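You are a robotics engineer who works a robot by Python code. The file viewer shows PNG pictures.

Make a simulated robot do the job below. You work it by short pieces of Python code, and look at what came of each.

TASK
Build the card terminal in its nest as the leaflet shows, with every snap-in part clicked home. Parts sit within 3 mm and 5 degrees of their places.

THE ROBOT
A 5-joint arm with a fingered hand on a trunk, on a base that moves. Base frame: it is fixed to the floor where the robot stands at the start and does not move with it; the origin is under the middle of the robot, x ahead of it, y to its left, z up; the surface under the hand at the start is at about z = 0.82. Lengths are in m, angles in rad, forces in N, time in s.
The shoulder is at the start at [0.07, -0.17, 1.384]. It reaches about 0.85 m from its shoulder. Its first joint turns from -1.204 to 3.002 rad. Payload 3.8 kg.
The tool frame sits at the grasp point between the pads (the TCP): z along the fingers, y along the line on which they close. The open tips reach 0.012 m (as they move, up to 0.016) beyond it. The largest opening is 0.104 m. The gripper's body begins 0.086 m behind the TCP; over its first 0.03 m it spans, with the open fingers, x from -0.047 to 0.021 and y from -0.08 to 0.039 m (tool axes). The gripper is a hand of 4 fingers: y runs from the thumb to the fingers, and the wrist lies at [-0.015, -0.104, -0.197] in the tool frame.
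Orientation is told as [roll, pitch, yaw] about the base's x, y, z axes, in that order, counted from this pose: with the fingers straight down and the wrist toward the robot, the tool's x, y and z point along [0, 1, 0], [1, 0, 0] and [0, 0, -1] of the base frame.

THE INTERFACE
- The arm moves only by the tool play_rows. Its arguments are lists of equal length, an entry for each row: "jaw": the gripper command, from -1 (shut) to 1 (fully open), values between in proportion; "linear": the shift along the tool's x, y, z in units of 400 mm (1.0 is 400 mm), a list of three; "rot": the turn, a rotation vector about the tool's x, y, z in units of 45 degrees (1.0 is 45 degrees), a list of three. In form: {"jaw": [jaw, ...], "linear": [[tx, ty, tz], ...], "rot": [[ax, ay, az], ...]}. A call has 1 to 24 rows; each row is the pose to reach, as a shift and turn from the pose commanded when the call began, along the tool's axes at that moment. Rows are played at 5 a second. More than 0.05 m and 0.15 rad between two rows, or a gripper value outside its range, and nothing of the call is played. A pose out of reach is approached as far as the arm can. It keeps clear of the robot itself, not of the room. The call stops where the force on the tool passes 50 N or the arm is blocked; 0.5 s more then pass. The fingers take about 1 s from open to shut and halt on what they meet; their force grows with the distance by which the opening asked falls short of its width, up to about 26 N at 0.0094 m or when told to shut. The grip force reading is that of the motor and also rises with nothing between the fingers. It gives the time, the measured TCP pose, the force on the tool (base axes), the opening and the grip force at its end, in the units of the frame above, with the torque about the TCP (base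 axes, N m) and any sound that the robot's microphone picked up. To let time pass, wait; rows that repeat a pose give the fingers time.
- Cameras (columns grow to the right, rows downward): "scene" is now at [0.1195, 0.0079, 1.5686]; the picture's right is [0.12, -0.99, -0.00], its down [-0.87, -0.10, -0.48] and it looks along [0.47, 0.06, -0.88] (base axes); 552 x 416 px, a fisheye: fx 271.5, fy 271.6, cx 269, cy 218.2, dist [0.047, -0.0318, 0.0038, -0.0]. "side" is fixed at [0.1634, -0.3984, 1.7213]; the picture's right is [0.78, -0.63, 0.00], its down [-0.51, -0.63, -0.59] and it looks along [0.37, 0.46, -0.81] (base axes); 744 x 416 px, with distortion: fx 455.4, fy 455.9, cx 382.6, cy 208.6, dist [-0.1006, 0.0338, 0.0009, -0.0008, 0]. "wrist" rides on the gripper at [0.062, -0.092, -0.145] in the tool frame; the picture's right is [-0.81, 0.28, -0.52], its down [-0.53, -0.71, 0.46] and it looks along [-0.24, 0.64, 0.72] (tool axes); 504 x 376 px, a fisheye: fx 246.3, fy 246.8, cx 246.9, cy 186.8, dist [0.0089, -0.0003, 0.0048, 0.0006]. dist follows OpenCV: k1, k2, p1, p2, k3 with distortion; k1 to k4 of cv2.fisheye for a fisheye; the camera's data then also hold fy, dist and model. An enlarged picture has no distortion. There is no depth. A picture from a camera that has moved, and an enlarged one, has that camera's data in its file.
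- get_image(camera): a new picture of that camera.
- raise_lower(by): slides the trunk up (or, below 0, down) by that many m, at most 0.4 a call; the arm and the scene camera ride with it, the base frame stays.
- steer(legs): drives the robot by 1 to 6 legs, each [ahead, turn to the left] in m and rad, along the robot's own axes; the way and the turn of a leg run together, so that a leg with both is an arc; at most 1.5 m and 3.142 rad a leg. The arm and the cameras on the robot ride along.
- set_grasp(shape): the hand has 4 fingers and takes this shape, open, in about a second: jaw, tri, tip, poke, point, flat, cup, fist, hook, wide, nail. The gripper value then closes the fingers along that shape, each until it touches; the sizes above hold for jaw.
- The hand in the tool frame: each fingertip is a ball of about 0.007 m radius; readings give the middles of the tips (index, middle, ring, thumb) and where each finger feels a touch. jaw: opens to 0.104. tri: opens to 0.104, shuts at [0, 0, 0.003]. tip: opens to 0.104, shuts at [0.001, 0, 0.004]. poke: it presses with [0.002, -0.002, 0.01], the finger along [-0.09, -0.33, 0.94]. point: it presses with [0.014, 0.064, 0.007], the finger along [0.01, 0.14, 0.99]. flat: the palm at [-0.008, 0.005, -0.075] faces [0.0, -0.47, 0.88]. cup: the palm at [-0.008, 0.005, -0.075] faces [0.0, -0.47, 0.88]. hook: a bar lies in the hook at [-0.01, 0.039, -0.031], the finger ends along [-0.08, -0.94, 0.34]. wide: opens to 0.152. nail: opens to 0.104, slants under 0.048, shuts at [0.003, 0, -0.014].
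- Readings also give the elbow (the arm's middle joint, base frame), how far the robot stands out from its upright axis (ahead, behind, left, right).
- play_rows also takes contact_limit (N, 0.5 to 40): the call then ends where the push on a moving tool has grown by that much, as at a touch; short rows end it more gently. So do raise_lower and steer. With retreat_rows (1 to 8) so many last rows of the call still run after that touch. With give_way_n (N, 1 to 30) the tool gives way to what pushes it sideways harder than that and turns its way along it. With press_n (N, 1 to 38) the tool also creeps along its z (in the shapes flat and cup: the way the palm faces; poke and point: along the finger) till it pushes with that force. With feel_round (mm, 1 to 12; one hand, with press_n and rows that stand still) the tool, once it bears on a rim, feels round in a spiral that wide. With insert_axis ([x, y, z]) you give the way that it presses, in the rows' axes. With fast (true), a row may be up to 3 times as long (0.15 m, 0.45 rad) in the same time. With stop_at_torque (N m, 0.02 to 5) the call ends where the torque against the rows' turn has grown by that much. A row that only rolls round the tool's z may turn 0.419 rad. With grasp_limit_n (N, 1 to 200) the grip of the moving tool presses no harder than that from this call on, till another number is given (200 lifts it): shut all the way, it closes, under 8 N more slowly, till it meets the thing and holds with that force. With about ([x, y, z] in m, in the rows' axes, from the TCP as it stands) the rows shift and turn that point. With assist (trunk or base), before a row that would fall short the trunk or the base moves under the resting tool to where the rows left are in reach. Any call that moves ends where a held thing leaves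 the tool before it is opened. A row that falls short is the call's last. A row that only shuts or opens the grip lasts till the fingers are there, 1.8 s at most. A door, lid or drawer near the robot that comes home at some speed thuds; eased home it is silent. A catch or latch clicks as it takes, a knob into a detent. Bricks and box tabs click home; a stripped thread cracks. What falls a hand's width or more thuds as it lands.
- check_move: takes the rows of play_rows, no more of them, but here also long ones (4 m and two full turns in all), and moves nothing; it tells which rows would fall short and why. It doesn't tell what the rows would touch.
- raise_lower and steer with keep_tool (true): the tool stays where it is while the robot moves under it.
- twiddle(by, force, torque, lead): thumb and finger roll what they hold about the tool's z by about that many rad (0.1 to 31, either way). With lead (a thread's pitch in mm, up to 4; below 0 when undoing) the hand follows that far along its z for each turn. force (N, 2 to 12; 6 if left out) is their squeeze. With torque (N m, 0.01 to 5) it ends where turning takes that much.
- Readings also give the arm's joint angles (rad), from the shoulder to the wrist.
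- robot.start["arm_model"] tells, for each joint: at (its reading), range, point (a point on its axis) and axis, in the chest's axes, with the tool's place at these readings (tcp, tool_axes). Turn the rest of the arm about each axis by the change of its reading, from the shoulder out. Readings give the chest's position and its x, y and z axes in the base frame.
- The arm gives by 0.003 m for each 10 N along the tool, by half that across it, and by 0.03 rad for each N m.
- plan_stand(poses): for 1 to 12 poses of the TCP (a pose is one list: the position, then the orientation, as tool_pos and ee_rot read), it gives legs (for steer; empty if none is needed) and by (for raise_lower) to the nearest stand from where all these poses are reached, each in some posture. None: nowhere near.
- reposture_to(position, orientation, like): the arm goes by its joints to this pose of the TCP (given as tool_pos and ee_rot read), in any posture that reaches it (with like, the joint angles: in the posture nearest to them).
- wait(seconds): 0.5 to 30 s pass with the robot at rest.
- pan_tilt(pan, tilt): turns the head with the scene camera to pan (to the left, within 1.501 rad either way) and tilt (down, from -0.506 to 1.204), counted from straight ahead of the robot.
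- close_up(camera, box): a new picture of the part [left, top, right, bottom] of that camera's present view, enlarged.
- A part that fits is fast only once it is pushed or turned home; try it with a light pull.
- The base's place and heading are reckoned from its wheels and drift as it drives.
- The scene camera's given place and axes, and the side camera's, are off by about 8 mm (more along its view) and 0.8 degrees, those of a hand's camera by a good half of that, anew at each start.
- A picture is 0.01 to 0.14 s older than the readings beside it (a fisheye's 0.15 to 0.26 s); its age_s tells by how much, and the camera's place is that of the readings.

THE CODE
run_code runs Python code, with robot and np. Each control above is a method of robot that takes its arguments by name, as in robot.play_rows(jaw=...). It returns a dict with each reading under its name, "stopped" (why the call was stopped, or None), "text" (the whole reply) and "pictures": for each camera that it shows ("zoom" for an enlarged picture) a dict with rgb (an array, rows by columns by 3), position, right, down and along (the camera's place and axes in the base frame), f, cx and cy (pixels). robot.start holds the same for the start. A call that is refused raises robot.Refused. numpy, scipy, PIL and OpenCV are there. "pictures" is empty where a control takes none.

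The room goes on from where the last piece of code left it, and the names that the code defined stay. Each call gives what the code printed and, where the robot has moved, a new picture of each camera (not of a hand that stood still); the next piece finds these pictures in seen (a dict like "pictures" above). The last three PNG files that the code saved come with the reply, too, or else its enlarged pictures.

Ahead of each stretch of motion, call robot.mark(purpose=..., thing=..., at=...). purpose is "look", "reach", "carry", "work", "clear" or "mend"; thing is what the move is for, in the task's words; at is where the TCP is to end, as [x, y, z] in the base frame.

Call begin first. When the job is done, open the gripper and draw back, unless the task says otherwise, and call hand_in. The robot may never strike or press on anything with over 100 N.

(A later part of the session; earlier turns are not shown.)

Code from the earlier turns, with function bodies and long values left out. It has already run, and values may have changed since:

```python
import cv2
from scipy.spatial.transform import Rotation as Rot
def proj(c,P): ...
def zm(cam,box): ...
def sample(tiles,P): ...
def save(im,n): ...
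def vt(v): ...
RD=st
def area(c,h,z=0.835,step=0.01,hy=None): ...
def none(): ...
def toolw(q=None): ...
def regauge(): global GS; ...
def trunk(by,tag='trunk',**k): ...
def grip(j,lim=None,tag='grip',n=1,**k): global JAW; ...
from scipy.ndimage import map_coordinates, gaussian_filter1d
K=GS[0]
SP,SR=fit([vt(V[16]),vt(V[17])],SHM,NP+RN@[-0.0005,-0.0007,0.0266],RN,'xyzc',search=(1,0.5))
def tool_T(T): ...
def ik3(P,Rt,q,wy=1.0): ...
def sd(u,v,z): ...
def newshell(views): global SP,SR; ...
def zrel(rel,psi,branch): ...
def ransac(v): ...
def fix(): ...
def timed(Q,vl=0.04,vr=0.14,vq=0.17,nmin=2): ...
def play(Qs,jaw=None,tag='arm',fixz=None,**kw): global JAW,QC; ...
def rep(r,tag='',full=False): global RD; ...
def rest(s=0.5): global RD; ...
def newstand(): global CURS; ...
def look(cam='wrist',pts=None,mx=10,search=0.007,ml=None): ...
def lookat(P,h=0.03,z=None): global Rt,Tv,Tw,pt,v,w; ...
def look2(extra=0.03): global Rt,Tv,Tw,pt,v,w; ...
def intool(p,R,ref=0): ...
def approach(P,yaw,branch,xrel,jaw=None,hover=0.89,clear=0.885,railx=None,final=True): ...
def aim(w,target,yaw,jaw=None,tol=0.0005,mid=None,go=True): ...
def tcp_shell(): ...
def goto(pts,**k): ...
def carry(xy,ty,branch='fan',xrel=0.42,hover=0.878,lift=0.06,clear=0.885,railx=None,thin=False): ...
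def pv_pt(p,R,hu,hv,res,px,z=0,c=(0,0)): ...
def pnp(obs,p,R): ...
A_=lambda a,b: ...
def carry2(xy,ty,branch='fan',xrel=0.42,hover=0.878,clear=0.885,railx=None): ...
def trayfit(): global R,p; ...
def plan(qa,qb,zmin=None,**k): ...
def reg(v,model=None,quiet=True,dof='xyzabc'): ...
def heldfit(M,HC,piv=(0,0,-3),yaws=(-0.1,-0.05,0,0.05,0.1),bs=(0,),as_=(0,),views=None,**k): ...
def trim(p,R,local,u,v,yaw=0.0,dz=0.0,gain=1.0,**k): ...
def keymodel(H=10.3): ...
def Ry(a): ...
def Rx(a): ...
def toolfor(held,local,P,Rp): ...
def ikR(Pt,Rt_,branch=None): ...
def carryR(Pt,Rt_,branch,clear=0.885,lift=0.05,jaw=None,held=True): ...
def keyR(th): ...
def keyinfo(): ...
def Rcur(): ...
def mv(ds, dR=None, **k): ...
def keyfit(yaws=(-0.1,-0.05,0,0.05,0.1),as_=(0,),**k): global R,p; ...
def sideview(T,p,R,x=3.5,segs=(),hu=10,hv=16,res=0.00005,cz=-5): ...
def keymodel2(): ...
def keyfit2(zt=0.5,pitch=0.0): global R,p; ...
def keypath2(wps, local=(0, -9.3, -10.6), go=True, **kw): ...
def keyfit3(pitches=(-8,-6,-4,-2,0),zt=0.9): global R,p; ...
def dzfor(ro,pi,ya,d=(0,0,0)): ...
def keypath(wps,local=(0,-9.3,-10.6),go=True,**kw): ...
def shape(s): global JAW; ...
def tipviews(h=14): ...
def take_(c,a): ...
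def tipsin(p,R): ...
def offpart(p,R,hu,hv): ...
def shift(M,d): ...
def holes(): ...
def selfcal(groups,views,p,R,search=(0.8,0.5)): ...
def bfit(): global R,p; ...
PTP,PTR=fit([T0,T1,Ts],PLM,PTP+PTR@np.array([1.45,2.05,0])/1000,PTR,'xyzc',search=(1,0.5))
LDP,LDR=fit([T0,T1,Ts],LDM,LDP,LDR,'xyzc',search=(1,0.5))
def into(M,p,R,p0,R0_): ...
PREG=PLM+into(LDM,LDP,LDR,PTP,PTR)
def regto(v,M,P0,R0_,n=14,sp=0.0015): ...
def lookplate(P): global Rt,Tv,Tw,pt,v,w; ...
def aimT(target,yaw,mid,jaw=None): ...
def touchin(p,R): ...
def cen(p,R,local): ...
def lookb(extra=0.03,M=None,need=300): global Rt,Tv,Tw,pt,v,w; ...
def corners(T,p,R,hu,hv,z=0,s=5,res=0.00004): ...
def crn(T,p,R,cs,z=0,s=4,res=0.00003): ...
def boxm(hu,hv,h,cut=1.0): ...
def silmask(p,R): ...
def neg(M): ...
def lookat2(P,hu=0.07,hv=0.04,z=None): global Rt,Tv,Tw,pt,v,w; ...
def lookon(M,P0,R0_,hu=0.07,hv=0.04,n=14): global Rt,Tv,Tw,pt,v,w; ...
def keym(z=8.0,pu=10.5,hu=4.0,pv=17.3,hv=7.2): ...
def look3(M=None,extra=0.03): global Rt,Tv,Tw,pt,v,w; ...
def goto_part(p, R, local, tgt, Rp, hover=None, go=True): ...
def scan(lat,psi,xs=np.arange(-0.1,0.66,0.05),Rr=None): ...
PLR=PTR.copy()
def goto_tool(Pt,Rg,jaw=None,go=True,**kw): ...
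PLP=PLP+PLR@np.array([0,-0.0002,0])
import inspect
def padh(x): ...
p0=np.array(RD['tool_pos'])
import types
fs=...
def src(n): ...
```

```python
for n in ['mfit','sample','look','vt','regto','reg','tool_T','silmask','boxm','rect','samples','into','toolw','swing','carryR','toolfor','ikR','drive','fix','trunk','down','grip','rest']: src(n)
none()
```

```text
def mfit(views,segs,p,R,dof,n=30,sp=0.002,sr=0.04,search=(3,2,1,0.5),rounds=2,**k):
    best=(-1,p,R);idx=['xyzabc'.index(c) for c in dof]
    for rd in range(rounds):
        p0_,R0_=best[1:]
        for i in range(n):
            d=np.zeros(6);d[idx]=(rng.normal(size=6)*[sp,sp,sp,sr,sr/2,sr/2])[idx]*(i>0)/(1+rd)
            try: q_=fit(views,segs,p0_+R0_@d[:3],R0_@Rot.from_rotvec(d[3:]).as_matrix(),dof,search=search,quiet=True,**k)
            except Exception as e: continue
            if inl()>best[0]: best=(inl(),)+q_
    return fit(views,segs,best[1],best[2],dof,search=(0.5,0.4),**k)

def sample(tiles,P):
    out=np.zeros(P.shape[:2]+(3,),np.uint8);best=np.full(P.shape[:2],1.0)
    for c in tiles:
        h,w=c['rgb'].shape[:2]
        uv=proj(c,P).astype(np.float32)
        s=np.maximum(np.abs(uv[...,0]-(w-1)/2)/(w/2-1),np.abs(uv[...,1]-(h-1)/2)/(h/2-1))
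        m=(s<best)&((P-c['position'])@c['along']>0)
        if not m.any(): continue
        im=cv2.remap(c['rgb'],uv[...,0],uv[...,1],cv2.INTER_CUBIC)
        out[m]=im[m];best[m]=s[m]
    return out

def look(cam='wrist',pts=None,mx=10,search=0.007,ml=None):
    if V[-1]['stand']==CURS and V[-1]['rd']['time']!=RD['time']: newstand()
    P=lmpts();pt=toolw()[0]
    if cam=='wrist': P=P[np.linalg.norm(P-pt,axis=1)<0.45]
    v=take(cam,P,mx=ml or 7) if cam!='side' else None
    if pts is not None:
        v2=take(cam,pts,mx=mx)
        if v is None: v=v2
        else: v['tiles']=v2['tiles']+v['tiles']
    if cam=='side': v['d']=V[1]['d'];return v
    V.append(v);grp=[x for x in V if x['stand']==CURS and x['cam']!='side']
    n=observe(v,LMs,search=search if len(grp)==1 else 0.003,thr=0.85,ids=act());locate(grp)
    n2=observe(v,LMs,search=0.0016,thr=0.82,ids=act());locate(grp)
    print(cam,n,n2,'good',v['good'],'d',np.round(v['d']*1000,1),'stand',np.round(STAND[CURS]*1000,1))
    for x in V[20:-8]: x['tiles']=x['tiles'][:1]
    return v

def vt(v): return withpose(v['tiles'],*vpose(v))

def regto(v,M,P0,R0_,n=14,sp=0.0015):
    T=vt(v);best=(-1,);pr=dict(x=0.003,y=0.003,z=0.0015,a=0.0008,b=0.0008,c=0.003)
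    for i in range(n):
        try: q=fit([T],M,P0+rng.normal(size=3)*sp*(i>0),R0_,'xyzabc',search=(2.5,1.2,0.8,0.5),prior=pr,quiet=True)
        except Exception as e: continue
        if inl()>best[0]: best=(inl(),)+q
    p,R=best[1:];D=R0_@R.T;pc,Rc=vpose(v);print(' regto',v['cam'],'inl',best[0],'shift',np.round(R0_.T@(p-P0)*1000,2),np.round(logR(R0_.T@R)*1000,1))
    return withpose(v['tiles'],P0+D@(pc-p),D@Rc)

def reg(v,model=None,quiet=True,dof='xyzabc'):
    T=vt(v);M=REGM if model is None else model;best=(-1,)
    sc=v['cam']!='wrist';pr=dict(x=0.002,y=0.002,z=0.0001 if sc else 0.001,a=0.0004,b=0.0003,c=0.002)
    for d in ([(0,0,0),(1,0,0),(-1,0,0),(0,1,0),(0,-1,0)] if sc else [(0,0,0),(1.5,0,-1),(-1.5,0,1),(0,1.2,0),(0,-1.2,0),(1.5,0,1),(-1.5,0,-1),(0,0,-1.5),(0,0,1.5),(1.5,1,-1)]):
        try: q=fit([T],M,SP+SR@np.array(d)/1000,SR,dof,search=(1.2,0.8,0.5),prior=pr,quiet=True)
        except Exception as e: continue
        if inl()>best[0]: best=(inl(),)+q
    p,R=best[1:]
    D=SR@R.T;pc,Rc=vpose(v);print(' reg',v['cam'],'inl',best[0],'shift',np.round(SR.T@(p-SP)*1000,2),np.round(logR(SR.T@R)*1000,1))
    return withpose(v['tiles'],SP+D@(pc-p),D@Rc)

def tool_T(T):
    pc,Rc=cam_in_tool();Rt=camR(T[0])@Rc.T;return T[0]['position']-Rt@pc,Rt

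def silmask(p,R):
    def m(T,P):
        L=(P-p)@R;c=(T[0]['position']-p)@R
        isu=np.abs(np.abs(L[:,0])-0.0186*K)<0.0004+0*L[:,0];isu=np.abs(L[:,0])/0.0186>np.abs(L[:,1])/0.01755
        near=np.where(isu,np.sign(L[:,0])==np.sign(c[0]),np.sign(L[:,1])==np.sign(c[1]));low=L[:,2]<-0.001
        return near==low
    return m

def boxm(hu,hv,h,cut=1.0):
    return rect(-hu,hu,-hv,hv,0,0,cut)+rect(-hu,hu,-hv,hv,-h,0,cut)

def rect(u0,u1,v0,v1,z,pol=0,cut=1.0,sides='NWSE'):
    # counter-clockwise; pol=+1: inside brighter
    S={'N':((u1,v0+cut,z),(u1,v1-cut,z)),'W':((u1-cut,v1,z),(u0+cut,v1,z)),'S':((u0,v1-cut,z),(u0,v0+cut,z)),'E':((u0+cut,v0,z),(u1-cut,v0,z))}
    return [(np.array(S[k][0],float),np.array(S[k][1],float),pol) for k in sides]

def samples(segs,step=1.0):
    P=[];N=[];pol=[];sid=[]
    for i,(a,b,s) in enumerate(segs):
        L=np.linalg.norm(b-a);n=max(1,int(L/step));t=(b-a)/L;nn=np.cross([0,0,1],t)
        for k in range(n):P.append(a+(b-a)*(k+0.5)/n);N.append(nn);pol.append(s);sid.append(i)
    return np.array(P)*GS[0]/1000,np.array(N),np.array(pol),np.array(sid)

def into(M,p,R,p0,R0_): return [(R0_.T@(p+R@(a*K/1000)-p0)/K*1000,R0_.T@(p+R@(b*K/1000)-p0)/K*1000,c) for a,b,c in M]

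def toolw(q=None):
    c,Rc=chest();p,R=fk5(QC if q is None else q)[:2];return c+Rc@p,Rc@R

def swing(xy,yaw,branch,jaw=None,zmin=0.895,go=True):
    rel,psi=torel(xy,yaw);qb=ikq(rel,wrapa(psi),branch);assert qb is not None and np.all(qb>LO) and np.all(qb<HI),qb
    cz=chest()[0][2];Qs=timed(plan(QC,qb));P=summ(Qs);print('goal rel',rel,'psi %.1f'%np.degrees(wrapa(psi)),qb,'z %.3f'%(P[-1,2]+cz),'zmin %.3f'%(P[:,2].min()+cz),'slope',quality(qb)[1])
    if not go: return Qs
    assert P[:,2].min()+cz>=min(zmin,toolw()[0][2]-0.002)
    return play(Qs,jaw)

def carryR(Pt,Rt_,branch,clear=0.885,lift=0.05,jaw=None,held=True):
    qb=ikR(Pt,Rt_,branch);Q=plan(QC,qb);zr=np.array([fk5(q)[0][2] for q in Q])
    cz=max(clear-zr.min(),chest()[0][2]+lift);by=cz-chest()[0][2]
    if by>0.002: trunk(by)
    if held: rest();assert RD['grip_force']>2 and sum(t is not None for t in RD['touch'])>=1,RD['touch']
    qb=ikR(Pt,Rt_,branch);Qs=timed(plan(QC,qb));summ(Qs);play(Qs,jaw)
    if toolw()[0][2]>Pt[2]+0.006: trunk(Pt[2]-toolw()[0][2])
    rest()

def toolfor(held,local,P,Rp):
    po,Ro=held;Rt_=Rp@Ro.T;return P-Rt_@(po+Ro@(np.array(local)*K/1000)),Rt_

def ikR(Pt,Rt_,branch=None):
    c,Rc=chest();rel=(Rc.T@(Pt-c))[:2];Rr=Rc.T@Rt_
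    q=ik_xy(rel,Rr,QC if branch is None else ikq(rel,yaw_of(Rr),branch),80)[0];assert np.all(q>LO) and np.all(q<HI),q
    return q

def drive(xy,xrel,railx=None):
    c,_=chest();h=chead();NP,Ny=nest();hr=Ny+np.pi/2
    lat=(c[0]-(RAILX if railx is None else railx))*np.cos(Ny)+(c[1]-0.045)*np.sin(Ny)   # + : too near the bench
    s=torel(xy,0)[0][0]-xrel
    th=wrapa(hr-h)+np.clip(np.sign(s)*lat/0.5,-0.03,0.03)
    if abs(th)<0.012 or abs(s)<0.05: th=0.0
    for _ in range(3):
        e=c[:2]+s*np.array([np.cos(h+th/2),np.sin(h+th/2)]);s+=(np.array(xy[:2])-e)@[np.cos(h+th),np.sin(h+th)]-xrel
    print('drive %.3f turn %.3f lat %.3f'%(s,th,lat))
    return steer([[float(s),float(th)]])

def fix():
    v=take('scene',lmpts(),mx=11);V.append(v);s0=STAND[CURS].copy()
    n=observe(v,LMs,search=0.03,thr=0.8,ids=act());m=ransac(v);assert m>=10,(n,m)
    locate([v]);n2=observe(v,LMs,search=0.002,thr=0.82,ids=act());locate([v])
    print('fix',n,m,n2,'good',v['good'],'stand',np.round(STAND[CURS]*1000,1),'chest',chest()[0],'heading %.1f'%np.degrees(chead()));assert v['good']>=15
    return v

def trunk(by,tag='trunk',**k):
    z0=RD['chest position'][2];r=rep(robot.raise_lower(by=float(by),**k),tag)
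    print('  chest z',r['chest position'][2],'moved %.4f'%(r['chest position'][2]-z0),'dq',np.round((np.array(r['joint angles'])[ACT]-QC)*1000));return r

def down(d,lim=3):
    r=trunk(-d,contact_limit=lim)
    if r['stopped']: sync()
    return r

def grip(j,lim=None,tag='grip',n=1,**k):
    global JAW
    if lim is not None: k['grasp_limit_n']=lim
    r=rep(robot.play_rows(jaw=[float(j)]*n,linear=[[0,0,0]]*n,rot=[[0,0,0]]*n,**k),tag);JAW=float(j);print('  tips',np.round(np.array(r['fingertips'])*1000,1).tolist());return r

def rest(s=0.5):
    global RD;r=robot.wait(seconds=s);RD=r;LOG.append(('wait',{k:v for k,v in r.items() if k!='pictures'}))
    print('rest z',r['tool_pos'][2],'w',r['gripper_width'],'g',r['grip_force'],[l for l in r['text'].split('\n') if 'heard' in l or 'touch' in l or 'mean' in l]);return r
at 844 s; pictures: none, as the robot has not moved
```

```python
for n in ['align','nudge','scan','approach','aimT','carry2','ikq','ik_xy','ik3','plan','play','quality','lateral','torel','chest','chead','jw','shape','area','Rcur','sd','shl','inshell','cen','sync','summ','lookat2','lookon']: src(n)
print([k for k,s in fs][:140])
print(K,GS,SP,SR,LDP,LDR)
none()
```

```text
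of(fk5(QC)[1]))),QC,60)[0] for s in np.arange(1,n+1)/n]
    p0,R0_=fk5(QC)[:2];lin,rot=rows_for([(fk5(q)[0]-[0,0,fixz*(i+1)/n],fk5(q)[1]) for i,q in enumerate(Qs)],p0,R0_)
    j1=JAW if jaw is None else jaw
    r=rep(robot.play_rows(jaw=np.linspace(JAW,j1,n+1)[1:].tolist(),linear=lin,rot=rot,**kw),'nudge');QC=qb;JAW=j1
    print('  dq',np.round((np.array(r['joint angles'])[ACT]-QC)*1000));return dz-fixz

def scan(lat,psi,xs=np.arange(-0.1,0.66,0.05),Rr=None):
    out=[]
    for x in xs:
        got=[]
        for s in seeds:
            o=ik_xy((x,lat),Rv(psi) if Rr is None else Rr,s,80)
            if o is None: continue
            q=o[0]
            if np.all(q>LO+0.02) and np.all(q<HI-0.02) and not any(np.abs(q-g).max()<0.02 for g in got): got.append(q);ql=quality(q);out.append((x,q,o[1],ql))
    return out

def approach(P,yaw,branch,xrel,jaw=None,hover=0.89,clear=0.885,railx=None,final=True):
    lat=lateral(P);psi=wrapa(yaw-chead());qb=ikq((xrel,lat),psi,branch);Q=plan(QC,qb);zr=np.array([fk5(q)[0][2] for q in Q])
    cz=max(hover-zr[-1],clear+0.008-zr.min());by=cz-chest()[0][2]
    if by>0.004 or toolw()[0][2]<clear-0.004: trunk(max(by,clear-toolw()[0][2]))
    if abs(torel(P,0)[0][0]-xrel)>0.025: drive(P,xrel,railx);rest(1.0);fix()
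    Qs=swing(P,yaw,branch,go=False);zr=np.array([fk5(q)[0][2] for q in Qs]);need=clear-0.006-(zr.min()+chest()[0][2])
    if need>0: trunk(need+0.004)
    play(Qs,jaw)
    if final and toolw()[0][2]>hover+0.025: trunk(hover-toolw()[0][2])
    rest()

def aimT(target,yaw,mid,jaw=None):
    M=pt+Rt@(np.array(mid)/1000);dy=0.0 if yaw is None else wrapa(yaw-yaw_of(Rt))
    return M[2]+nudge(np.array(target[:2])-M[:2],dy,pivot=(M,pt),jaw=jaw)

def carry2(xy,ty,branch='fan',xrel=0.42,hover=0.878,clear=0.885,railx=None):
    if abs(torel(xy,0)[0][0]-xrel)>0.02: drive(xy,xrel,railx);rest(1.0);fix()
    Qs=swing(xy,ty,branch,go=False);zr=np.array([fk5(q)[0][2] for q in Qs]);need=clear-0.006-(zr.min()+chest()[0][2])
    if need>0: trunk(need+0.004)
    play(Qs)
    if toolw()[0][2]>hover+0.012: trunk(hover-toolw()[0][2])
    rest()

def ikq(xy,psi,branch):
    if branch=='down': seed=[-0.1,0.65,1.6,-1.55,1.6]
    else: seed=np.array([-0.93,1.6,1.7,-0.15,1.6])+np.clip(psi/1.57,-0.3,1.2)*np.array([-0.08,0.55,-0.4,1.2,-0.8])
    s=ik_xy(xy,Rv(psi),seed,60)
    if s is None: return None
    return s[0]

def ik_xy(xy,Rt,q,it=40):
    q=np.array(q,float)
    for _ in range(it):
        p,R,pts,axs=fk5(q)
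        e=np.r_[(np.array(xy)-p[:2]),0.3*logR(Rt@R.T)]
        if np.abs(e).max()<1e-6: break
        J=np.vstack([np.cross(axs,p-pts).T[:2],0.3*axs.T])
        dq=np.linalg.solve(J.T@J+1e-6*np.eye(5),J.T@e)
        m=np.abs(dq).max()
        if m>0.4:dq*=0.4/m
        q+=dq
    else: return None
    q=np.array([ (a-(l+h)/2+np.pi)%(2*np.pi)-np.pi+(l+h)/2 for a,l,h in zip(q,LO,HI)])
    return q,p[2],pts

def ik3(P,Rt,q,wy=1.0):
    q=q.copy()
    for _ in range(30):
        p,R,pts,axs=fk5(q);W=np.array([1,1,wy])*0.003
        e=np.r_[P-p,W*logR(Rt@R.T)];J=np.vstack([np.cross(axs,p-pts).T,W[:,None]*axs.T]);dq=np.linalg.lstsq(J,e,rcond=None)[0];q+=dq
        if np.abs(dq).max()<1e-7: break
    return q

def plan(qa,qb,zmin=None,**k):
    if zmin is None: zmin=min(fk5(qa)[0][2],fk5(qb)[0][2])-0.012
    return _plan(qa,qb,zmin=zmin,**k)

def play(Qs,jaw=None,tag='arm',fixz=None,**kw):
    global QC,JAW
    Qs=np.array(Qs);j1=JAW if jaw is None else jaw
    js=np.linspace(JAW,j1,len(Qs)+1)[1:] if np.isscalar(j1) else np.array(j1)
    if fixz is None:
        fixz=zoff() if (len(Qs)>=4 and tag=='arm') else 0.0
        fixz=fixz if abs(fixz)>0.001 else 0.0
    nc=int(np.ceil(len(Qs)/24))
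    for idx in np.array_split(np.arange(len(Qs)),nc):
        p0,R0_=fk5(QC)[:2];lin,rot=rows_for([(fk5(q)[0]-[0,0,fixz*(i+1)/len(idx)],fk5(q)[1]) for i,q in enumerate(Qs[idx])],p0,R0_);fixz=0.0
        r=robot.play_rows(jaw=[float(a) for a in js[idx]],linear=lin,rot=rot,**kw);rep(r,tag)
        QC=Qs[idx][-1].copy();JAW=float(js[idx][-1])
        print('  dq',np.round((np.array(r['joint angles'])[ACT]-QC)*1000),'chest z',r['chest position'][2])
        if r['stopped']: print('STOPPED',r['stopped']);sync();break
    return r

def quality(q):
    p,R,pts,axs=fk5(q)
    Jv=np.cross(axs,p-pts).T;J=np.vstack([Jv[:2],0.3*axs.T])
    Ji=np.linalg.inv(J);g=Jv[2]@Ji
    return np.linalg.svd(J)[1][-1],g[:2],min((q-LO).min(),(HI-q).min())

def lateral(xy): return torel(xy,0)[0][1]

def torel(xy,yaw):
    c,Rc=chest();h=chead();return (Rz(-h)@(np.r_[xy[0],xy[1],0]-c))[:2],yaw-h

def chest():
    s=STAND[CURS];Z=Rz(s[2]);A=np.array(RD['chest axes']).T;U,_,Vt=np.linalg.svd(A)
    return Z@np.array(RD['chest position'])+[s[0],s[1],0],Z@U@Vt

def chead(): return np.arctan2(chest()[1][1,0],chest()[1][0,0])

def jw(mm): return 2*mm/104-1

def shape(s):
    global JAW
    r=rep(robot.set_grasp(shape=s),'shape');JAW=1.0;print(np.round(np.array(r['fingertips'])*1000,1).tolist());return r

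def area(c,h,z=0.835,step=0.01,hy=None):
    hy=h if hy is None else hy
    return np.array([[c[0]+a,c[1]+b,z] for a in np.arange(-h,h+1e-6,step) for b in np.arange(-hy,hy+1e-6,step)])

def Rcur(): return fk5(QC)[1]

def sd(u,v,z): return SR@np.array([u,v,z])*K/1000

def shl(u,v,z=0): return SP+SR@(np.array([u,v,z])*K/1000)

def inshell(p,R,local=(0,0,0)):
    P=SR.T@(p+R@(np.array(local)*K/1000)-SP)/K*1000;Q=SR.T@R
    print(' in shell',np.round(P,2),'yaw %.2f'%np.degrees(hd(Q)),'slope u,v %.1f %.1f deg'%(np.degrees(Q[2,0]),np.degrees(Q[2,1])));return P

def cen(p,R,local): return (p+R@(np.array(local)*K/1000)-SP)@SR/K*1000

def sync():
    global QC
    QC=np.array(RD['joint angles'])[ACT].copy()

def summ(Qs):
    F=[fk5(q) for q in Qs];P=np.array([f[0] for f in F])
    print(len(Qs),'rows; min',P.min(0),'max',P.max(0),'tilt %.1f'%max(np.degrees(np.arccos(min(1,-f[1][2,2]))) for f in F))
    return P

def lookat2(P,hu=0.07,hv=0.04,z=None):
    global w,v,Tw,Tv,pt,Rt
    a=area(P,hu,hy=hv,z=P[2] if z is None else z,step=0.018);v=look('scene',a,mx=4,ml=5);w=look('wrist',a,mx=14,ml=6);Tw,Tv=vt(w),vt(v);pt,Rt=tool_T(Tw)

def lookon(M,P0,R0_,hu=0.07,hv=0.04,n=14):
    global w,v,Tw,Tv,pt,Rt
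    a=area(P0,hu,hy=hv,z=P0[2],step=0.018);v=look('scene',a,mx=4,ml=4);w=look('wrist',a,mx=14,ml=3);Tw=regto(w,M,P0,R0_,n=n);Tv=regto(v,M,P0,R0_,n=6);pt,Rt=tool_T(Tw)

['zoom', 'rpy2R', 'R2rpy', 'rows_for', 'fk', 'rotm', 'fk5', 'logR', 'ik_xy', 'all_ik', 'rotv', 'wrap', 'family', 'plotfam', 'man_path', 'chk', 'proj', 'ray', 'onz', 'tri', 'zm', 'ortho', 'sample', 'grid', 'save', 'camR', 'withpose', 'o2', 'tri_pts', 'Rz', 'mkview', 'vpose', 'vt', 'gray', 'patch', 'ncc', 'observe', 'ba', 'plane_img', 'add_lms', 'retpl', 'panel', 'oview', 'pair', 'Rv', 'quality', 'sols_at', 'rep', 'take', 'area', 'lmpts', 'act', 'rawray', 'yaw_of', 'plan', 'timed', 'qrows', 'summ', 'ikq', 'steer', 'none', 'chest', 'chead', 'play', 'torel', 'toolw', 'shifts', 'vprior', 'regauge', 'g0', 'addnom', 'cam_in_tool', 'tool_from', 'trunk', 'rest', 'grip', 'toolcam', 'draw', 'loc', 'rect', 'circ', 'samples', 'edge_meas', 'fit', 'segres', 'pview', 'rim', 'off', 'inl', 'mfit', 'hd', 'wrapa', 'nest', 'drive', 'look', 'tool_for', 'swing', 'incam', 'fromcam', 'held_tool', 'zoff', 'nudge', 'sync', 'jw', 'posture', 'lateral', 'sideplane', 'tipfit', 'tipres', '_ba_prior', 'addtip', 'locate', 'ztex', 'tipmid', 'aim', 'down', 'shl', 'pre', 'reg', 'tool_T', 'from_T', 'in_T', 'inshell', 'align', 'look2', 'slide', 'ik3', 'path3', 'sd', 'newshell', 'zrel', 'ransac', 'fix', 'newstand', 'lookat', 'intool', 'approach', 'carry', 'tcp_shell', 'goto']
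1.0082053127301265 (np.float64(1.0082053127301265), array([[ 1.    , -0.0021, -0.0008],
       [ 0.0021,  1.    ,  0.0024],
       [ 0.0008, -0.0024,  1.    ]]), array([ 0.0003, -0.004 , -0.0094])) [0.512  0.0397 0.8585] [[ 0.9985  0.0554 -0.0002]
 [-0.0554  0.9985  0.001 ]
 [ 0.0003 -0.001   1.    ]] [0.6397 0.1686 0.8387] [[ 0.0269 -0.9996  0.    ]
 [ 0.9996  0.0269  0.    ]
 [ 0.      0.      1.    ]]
at 844 s; pictures: none, as the robot has not moved
```

```python
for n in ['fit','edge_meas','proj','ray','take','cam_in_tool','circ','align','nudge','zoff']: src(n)
none()
```

```text
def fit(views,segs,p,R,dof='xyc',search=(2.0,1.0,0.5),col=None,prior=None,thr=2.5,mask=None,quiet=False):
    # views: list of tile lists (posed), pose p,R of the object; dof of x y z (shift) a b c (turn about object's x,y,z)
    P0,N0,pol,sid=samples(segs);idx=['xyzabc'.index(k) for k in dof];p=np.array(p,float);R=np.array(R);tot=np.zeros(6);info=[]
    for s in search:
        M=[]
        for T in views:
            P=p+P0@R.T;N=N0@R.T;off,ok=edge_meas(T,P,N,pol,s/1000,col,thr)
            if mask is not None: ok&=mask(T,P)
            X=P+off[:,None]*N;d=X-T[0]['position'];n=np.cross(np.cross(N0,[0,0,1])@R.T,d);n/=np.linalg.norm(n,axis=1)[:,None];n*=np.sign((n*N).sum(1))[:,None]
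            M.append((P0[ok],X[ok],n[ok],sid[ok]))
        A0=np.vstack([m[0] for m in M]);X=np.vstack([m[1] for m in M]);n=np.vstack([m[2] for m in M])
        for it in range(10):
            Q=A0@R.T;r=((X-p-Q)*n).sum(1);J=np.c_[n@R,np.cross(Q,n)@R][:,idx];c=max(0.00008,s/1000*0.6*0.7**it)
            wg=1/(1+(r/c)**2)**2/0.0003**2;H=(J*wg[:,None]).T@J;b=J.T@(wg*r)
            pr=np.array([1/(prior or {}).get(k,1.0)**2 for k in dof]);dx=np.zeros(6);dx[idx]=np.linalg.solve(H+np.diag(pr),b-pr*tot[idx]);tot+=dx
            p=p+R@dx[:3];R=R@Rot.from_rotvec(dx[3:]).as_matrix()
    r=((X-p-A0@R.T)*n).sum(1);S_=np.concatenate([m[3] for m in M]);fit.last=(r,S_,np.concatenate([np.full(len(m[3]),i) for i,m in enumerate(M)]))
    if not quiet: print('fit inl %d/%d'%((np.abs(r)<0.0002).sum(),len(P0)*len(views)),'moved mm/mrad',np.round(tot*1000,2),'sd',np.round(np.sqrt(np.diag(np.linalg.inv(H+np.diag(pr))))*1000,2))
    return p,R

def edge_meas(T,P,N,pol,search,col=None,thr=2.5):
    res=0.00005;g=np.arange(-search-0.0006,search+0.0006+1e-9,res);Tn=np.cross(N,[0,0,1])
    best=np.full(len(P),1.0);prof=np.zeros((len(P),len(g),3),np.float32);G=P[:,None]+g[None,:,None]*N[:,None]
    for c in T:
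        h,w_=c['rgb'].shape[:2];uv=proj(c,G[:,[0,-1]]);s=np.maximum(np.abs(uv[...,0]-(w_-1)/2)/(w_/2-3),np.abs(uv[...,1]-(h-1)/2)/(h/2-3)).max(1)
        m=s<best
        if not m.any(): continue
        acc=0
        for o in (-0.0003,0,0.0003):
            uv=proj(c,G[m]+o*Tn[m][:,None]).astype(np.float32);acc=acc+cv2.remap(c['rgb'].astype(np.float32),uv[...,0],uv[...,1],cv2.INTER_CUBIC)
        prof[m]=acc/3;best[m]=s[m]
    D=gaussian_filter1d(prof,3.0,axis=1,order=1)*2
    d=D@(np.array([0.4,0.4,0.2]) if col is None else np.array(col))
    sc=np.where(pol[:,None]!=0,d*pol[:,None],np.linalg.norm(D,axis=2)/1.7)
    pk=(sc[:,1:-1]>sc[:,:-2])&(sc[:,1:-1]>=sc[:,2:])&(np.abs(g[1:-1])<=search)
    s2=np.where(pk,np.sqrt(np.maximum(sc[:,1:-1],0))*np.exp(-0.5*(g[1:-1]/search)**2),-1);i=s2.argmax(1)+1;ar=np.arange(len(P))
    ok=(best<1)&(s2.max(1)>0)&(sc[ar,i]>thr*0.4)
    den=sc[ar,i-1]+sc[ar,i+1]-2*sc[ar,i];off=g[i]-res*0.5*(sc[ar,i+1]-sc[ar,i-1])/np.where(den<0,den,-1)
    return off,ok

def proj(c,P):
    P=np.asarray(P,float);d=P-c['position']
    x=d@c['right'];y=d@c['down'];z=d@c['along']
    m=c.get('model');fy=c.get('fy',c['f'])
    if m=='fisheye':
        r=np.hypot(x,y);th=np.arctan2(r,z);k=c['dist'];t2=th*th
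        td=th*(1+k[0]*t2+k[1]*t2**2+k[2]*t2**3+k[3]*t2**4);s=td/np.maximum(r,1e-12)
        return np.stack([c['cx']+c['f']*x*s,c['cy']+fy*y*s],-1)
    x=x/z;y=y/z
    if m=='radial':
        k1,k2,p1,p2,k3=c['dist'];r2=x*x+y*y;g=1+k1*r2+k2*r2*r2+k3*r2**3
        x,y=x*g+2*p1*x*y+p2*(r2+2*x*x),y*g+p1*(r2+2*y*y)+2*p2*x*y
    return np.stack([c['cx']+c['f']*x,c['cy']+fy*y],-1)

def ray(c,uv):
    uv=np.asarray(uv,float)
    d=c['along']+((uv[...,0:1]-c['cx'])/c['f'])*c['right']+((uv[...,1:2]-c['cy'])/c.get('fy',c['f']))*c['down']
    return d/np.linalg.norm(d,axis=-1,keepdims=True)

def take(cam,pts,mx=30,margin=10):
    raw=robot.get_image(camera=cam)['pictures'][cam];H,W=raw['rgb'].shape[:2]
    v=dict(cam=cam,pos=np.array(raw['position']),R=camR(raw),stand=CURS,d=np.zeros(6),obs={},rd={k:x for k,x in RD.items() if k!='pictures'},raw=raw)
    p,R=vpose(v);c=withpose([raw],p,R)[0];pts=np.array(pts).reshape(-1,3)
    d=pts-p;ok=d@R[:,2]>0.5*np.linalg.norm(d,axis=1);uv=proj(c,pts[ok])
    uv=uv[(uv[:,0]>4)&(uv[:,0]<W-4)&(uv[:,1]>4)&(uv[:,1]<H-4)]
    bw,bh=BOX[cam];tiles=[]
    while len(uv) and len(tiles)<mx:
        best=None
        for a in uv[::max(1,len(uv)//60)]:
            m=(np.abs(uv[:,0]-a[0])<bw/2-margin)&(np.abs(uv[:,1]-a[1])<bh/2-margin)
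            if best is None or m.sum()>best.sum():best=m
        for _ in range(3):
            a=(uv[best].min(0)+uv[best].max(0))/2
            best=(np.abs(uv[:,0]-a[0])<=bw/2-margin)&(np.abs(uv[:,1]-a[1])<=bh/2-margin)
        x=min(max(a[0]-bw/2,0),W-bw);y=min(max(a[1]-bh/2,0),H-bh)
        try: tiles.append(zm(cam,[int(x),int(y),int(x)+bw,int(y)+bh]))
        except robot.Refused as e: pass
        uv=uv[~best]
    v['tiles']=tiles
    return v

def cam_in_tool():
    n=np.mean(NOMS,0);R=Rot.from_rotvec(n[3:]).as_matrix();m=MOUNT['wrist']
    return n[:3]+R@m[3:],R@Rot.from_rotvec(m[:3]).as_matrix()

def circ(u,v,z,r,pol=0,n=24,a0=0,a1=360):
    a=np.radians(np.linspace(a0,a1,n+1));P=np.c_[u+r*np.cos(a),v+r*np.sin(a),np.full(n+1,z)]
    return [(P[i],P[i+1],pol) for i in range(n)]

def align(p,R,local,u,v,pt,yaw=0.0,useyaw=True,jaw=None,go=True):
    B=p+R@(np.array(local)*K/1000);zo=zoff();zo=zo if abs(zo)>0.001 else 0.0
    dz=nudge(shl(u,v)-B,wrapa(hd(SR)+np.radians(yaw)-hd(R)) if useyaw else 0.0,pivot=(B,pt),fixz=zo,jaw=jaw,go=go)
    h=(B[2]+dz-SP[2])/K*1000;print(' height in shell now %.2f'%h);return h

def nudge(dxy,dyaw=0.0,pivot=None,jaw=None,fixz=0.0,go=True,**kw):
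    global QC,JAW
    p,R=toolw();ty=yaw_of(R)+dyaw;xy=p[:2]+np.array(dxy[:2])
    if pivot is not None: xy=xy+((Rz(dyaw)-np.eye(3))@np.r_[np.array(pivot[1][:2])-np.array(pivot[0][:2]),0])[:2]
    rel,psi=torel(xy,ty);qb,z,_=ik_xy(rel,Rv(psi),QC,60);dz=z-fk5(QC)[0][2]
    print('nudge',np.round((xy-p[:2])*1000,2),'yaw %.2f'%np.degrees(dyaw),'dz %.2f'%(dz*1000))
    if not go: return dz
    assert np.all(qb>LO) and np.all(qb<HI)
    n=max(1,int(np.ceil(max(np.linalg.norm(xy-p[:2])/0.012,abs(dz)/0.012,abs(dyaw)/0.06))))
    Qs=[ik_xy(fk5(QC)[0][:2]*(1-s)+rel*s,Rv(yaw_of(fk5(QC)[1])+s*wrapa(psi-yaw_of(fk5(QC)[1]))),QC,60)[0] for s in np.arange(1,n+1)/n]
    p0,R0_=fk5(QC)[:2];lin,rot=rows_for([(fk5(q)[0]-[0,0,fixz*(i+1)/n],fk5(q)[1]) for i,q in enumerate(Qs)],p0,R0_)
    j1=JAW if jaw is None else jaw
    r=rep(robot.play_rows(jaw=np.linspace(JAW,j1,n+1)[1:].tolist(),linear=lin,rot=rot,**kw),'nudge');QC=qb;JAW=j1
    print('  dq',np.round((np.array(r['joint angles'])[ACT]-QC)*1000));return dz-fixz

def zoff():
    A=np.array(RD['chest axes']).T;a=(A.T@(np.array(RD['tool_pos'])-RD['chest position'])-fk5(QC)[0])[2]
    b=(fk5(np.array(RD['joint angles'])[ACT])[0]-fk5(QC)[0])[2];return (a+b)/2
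at 844 s; pictures: none, as the robot has not moved
```

```python
def emeas(T,P,N,Tn,search,thr=1.0):
    res=0.00005;g=np.arange(-search-0.0006,search+0.0006+1e-9,res)
    best=np.full(len(P),1.0);prof=np.zeros((len(P),len(g),3),np.float32);G=P[:,None]+g[None,:,None]*N[:,None]
    for c in T:
        h,w_=c['rgb'].shape[:2];uv=proj(c,G[:,[0,-1]]);s=np.maximum(np.abs(uv[...,0]-(w_-1)/2)/(w_/2-3),np.abs(uv[...,1]-(h-1)/2)/(h/2-3)).max(1);m=s<best
        if not m.any(): continue
        acc=0
        for o in (-0.0002,0,0.0002):
            uv=proj(c,G[m]+o*Tn[m][:,None]).astype(np.float32);acc=acc+cv2.remap(c['rgb'].astype(np.float32),uv[...,0],uv[...,1],cv2.INTER_CUBIC)
        prof[m]=acc/3;best[m]=s[m]
    D=gaussian_filter1d(prof,3.0,axis=1,order=1)*2;sc=np.linalg.norm(D,axis=2)/1.7
    pk=(sc[:,1:-1]>sc[:,:-2])&(sc[:,1:-1]>=sc[:,2:])&(np.abs(g[1:-1])<=search)
    s2=np.where(pk,np.sqrt(np.maximum(sc[:,1:-1],0))*np.exp(-0.5*(g[1:-1]/search)**2),-1);i=s2.argmax(1)+1;ar=np.arange(len(P))
    ok=(best<1)&(s2.max(1)>0)&(sc[ar,i]>thr);den=sc[ar,i-1]+sc[ar,i+1]-2*sc[ar,i]
    return g[i]-res*0.5*(sc[ar,i+1]-sc[ar,i-1])/np.where(den<0,den,-1),ok
RR,RL,AR,AL=3.7,26.75,2.0,32.25
def cylpts(C,a,cam,rng_,ends):
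    k=K/1000;d=cam-C;dp=d-a*(d@a);Dd=np.linalg.norm(dp);e1=dp/Dd;e2=np.cross(a,e1);P=[];Tn=[]
    def line(s0,s1,r,st):
        q=r*k/Dd
        for sg in (1,-1):
            for s in np.arange(s0,s1+1e-6,st): P.append(C+a*s*k+r*k*(q*e1+sg*np.sqrt(1-q*q)*e2));Tn.append(a)
    def arc(s,r,a0,a1,n):
        for t in np.radians(np.linspace(a0,a1,n)): P.append(C+a*s*k+r*k*(np.cos(t)*e1+np.sin(t)*e2));Tn.append(-np.sin(t)*e1+np.cos(t)*e2)
    for s0,s1 in rng_: line(s0,s1,RR,0.7)
    for sg in ends:
        face=(d@a)*sg>RL*k
        line(*sorted((sg*(RL+2.2),sg*(AL-0.7))),AR,0.5)
        if face: arc(sg*AL,AR,120,240,9);arc(sg*RL,AR,-60,60,9);arc(sg*RL,RR,95,130,5);arc(sg*RL,RR,230,265,5)
        else: arc(sg*AL,AR,-60,60,9);arc(sg*RL,RR,-70,70,13)
    P=np.array(P);Tn=np.array(Tn);N=np.cross(Tn,P-cam);N/=np.linalg.norm(N,axis=1)[:,None];return P,N,Tn
def cylfit(views,C,a,prior=None,search=(2,1,0.6,0.4),quiet=False):
    # views: (tiles, ranges, ends, weight); prior: (point on the axis, sd)
    C=C.copy();a=a/np.linalg.norm(a)
    for s in search:
        M=[]
        for T,rg,en,wt in views:
            P,N,Tn=cylpts(C,a,T[0]['position'],rg,en);off,ok=emeas(T,P,N,Tn,s/1000);M.append((P[ok],N[ok],off[ok],np.full(ok.sum(),wt)))
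        P,N,off,wt=[np.concatenate([m[i] for m in M]) for i in range(4)];b1=np.cross(a,[0,0,1.]);b1/=np.linalg.norm(b1);b2=np.cross(a,b1)
        J=np.c_[N,np.cross(P-C,N)@b1,np.cross(P-C,N)@b2];x=np.zeros(5)
        for it in range(10):
            r=off-J@x;c=max(0.00008,s/1000*0.6*0.7**it);wg=wt/(1+(r/c)**2)**2/0.0003**2;H=(J*wg[:,None]).T@J+np.diag([1e4,1e4,1e4,10,10]);g_=J.T@(wg*off)
            if prior is not None:
                for b in (b1,b2):
                    j=np.r_[b,np.cross(prior[0]-C,b)@b1,np.cross(prior[0]-C,b)@b2];H+=np.outer(j,j)/prior[1]**2;g_+=j*((prior[0]-C)@b)/prior[1]**2
            x=np.linalg.solve(H,g_)
        C=C+x[:3];a=Rot.from_rotvec(x[3]*b1+x[4]*b2).apply(a)
    r=off-J@x;cylfit.inl=int((np.abs(r)<0.00015).sum())
    if not quiet: print('cyl inl',cylfit.inl,'/',len(r),[len(m[0]) for m in M],'sd',np.round(np.sqrt(np.diag(np.linalg.inv(H)))*1000,2))
    return C,a
def cylview(T,C,a,rg,en,hs=38,ht=10,res=0.00006):
    cam=T[0]['position'];d=C-cam;d/=np.linalg.norm(d);e2=np.cross(a,d);e2/=np.linalg.norm(e2);e1=np.cross(d,e2)
    ns=int(hs/1000/res);nt=int(ht/1000/res);G=C+(np.arange(-ns,ns+1)*res)[None,:,None]*e1+(np.arange(-nt,nt+1)*res)[:,None,None]*e2
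    im=np.ascontiguousarray((255*(sample(T,G)/255.)**0.7).astype(np.uint8));P=cylpts(C,a,cam,rg,en)[0];D_=P-cam;Y=cam+D_*(((C-cam)@d)/(D_@d))[:,None]-C
    for y in Y: cv2.circle(im,(int((ns+y@e1/res)*16),int((nt+y@e2/res)*16)),14,(255,0,0),-1,cv2.LINE_AA,4)
    for s in range(-30,31,10):
        D_=C+a*s*K/1000-cam;y=cam+D_*(((C-cam)@d)/(D_@d))-C;cv2.putText(im,str(s),(int(ns+y@e1/res)-8,12),0,0.45,(255,255,0))
    return im
p=toolw()[0]
a_=area(p,0.036,z=p[2]+0.008,step=0.012);v=look('scene',a_,mx=2,ml=5);Tv=vt(v)
w=look('wrist',np.vstack([a_,area(PTP,0.035,hy=0.09,z=0.826,step=0.015),area(LDP,0.045,hy=0.035,z=0.838,step=0.015)]),mx=14,ml=1);Tw=regto(w,PREG,PTP,PTR);pt,Rt=tool_T(Tw)
tm=pt+Rt@np.mean([RD['touch'][0],RD['touch'][3]],0);C0=tm.copy();a0=PLR[:,0].copy()
save(np.vstack([cylview(Tw,C0,a0,[(-26,-8)],[-1]),cylview(Tv,C0,a0,[(-26,-8),(10,26)],[-1])]),'c.png')
print(Rt,tm)
```

```text
scene 115 116 good 113 d [ 1.5  0.6 -0.4  0.  -0.  -0. ] stand [  7.4   3.1 -73.9]
wrist 29 27 good 24 d [-1.3  0.9  0.5  0.4 -0.3 -0.4] stand [  7.5   3.4 -75.2]
 regto wrist inl 427 shift [ 1.02 -0.3  -0.24] [-0.2 -0.  -3.9]
[[-0.9966  0.0814  0.013 ]
 [ 0.0803  0.9944 -0.0684]
 [-0.0185 -0.0671 -0.9976]] [0.6077 0.2317 0.85  ]
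at 844 s; pictures: c.png
```

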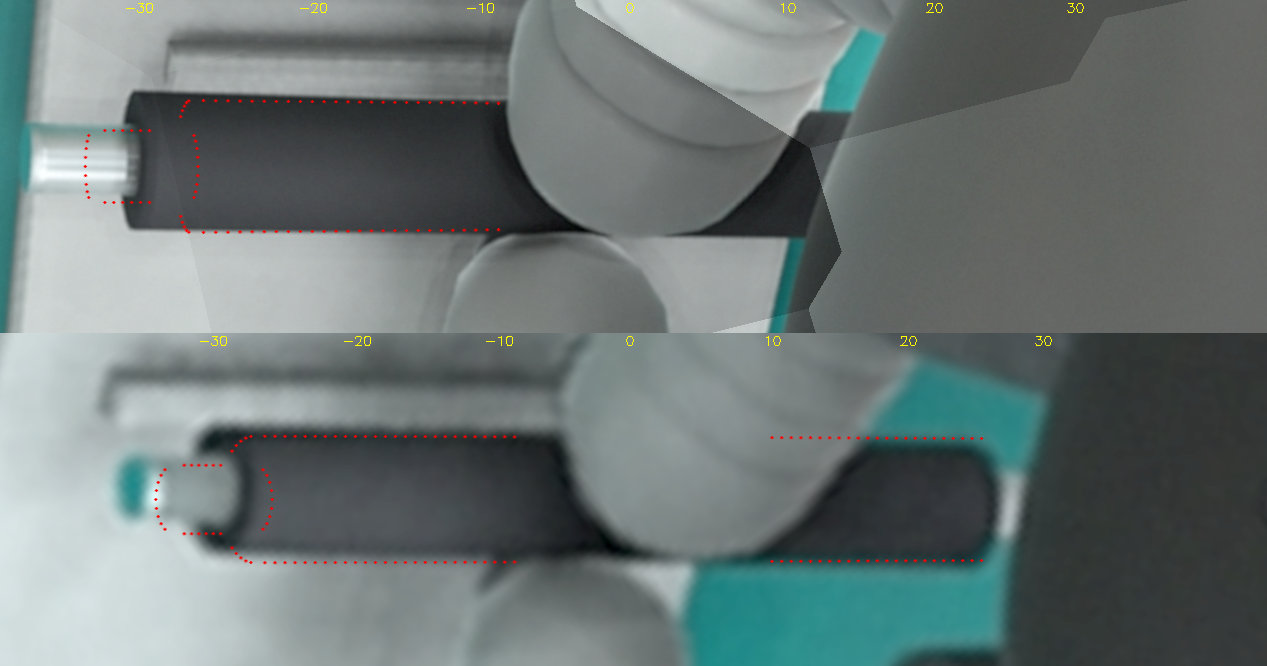

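```python
C1=C0-a0*0.003
Cw,aw=cylfit([(Tw,[(-26,-6),(4,14)],[-1],1.0)],C1,a0,prior=(tm,0.0005))
Cs,as_=cylfit([(Tv,[(-26,-4),(14,25)],[-1,1],1.0)],C1,a0,prior=(tm,0.001))
Cb,ab=cylfit([(Tw,[(-26,-6),(4,14)],[-1],1.0),(Tv,[(-26,-4),(14,25)],[-1,1],0.3)],Cw,aw,prior=(tm,0.001))
for C_,a_ in ((Cw,aw),(Cs,as_),(Cb,ab)): print(np.round(Rt.T@(C_-pt)*1000,2),np.round(Rt.T@a_,4),np.round(a_,4))
save(np.vstack([cylview(Tw,Cw,aw,[(-26,-6),(4,14)],[-1]),cylview(Tv,Cs,as_,[(-26,-4),(14,25)],[-1,1]),cylview(Tw,Cb,ab,[(-26,-6),(4,14)],[-1]),cylview(Tv,Cb,ab,[(-26,-4),(14,25)],[-1,1])]),'c.png')
```

```text
cyl inl 89 / 106 [106] sd [ 0.93  0.33  0.64 57.16 33.43]
cyl inl 87 / 149 [149] sd [0.71 0.43 0.88 5.71 3.54]
cyl inl 125 / 198 [113, 85] sd [ 0.46  0.39  0.68 29.55 17.38]
[ 5.35 -2.14 -9.69] [-0.9459  0.1932  0.2607] [ 0.9618  0.0983 -0.2555]
[ 1.83 -1.37 -7.86] [-0.9997  0.0214  0.0106] [ 0.9982 -0.0597  0.0065]
[ 4.9  -1.99 -9.49] [-0.9602  0.1686  0.2225] [ 0.9736  0.0754 -0.2155]
at 844 s; pictures: c.png
```

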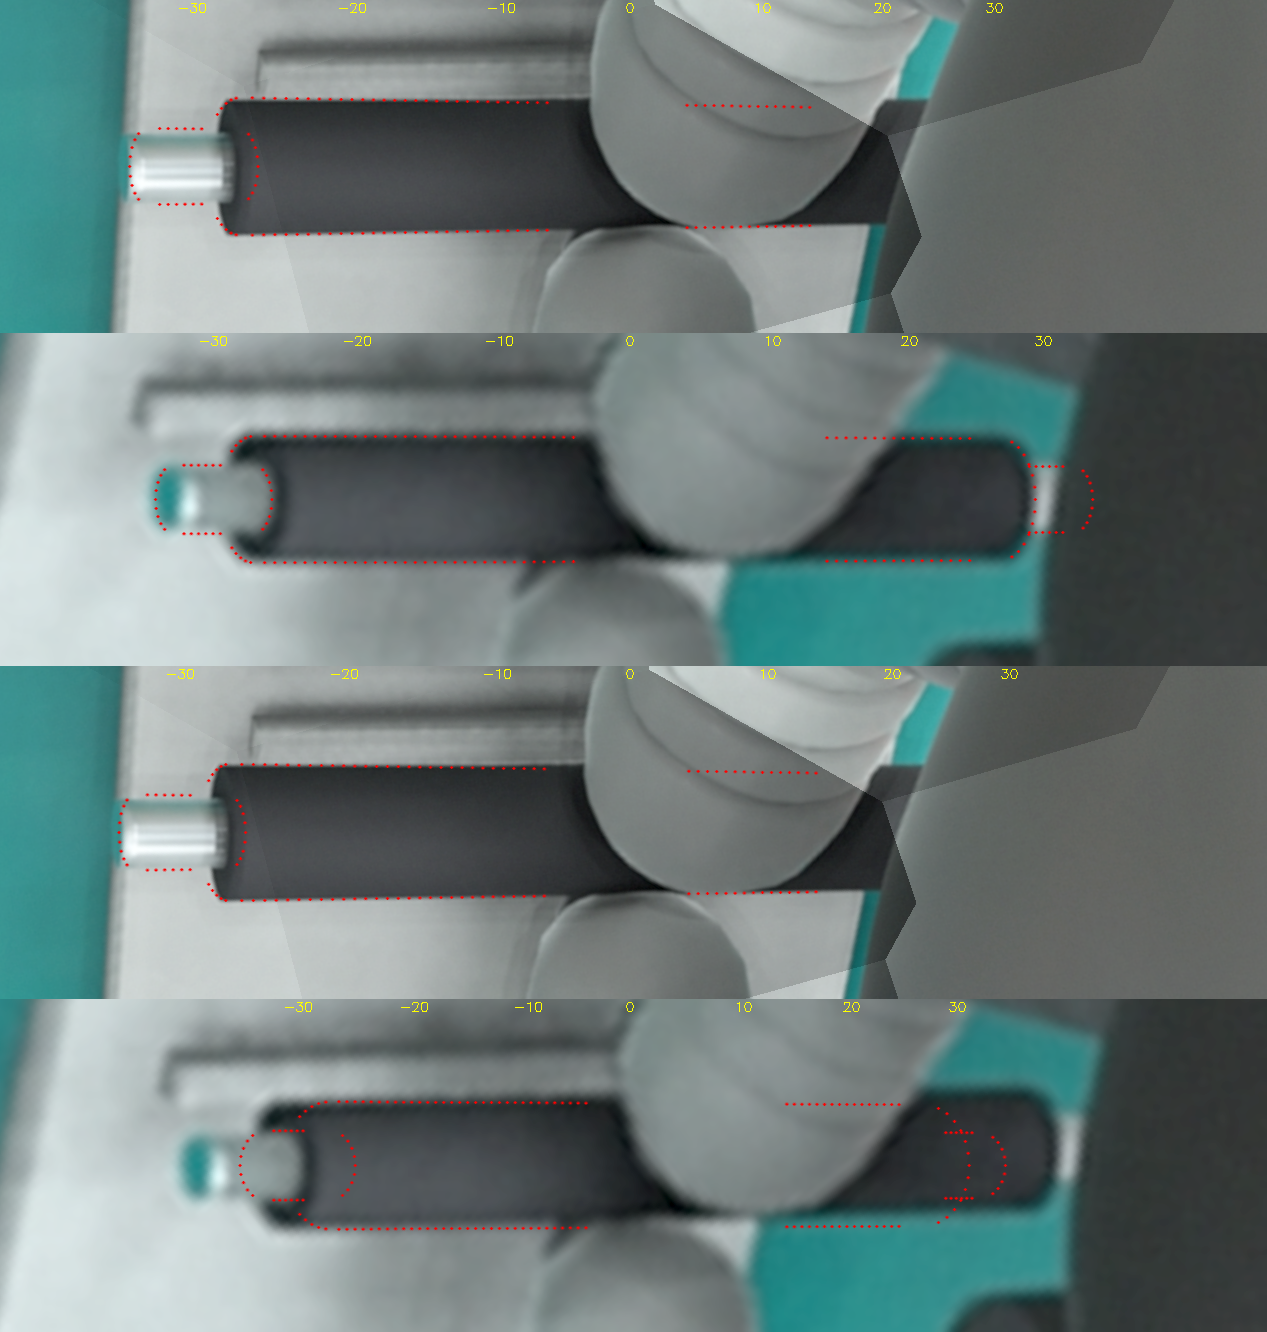

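```python
RGW=[(-26,-6),(17,20)];RGS=[(-26,-4),(21,25)]
Cs,as_=cylfit([(Tv,RGS,[-1,1],1.0)],Cs,as_,prior=(tm,0.001),search=(0.8,0.5,0.4))
def cylpos(T,C,a,rg,en,prior,search=(2,1,0.6,0.4),dofs=(0,1,2,3)):
    # direction fixed in depth: only the position and the turn seen in the picture
    C=C.copy()
    for s in search:
        cam=T[0]['position'];P,N,Tn=cylpts(C,a,cam,rg,en);off,ok=emeas(T,P,N,Tn,s/1000);P,N,off=P[ok],N[ok],off[ok]
        b1=np.cross(a,[0,0,1.]);b1/=np.linalg.norm(b1);b2=np.cross(a,b1)
        J=np.c_[N,np.cross(P-C,N)@b2];x=np.zeros(4)
        for it in range(10):
            r=off-J@x;c=max(0.00008,s/1000*0.6*0.7**it);wg=1/(1+(r/c)**2)**2/0.0003**2;H=(J*wg[:,None]).T@J+np.diag([1e4,1e4,1e4,10]);g_=J.T@(wg*off)
            j=np.r_[b2,0];H+=np.outer(j,j)/prior[1]**2;g_+=j*((prior[0]-C)@b2)/prior[1]**2;x=np.linalg.solve(H,g_)
        C=C+x[:3];a=Rot.from_rotvec(x[3]*b2).apply(a)
    r=off-J@x;print('pos inl',int((np.abs(r)<0.00015).sum()),'/',len(r));return C,a
Cw,aw=cylpos(Tw,Cs,as_,RGW,[-1],(tm,0.00005))
for C_,a_ in ((Cw,aw),(Cs,as_)): print(np.round(Rt.T@(C_-pt)*1000,2),np.round(Rt.T@a_,4),np.round(a_,4))
save(np.vstack([cylview(Tw,Cw,aw,RGW,[-1]),cylview(Tv,Cs,as_,RGS,[-1,1])]),'c.png')
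print(RD['touch'],Tv[0]['position'],Tw[0]['position'])
```

```text
cyl inl 80 / 134 [134] sd [0.71 0.42 0.88 6.22 3.9 ]
pos inl 61 / 92
[ 2.64 -1.42 -7.81] [-0.9999  0.0103  0.0054] [ 0.9974 -0.0705  0.0124]
[ 1.9  -1.53 -7.73] [-0.9998  0.0184  0.0049] [ 0.998  -0.0623  0.0124]
[[0.0, 0.0029, -0.0077], None, None, [-0.0013, -0.0055, -0.0079]] [ 0.1205 -0.0582  1.4565] [0.5381 0.1575 0.9924]
at 844 s; pictures: c.png
```

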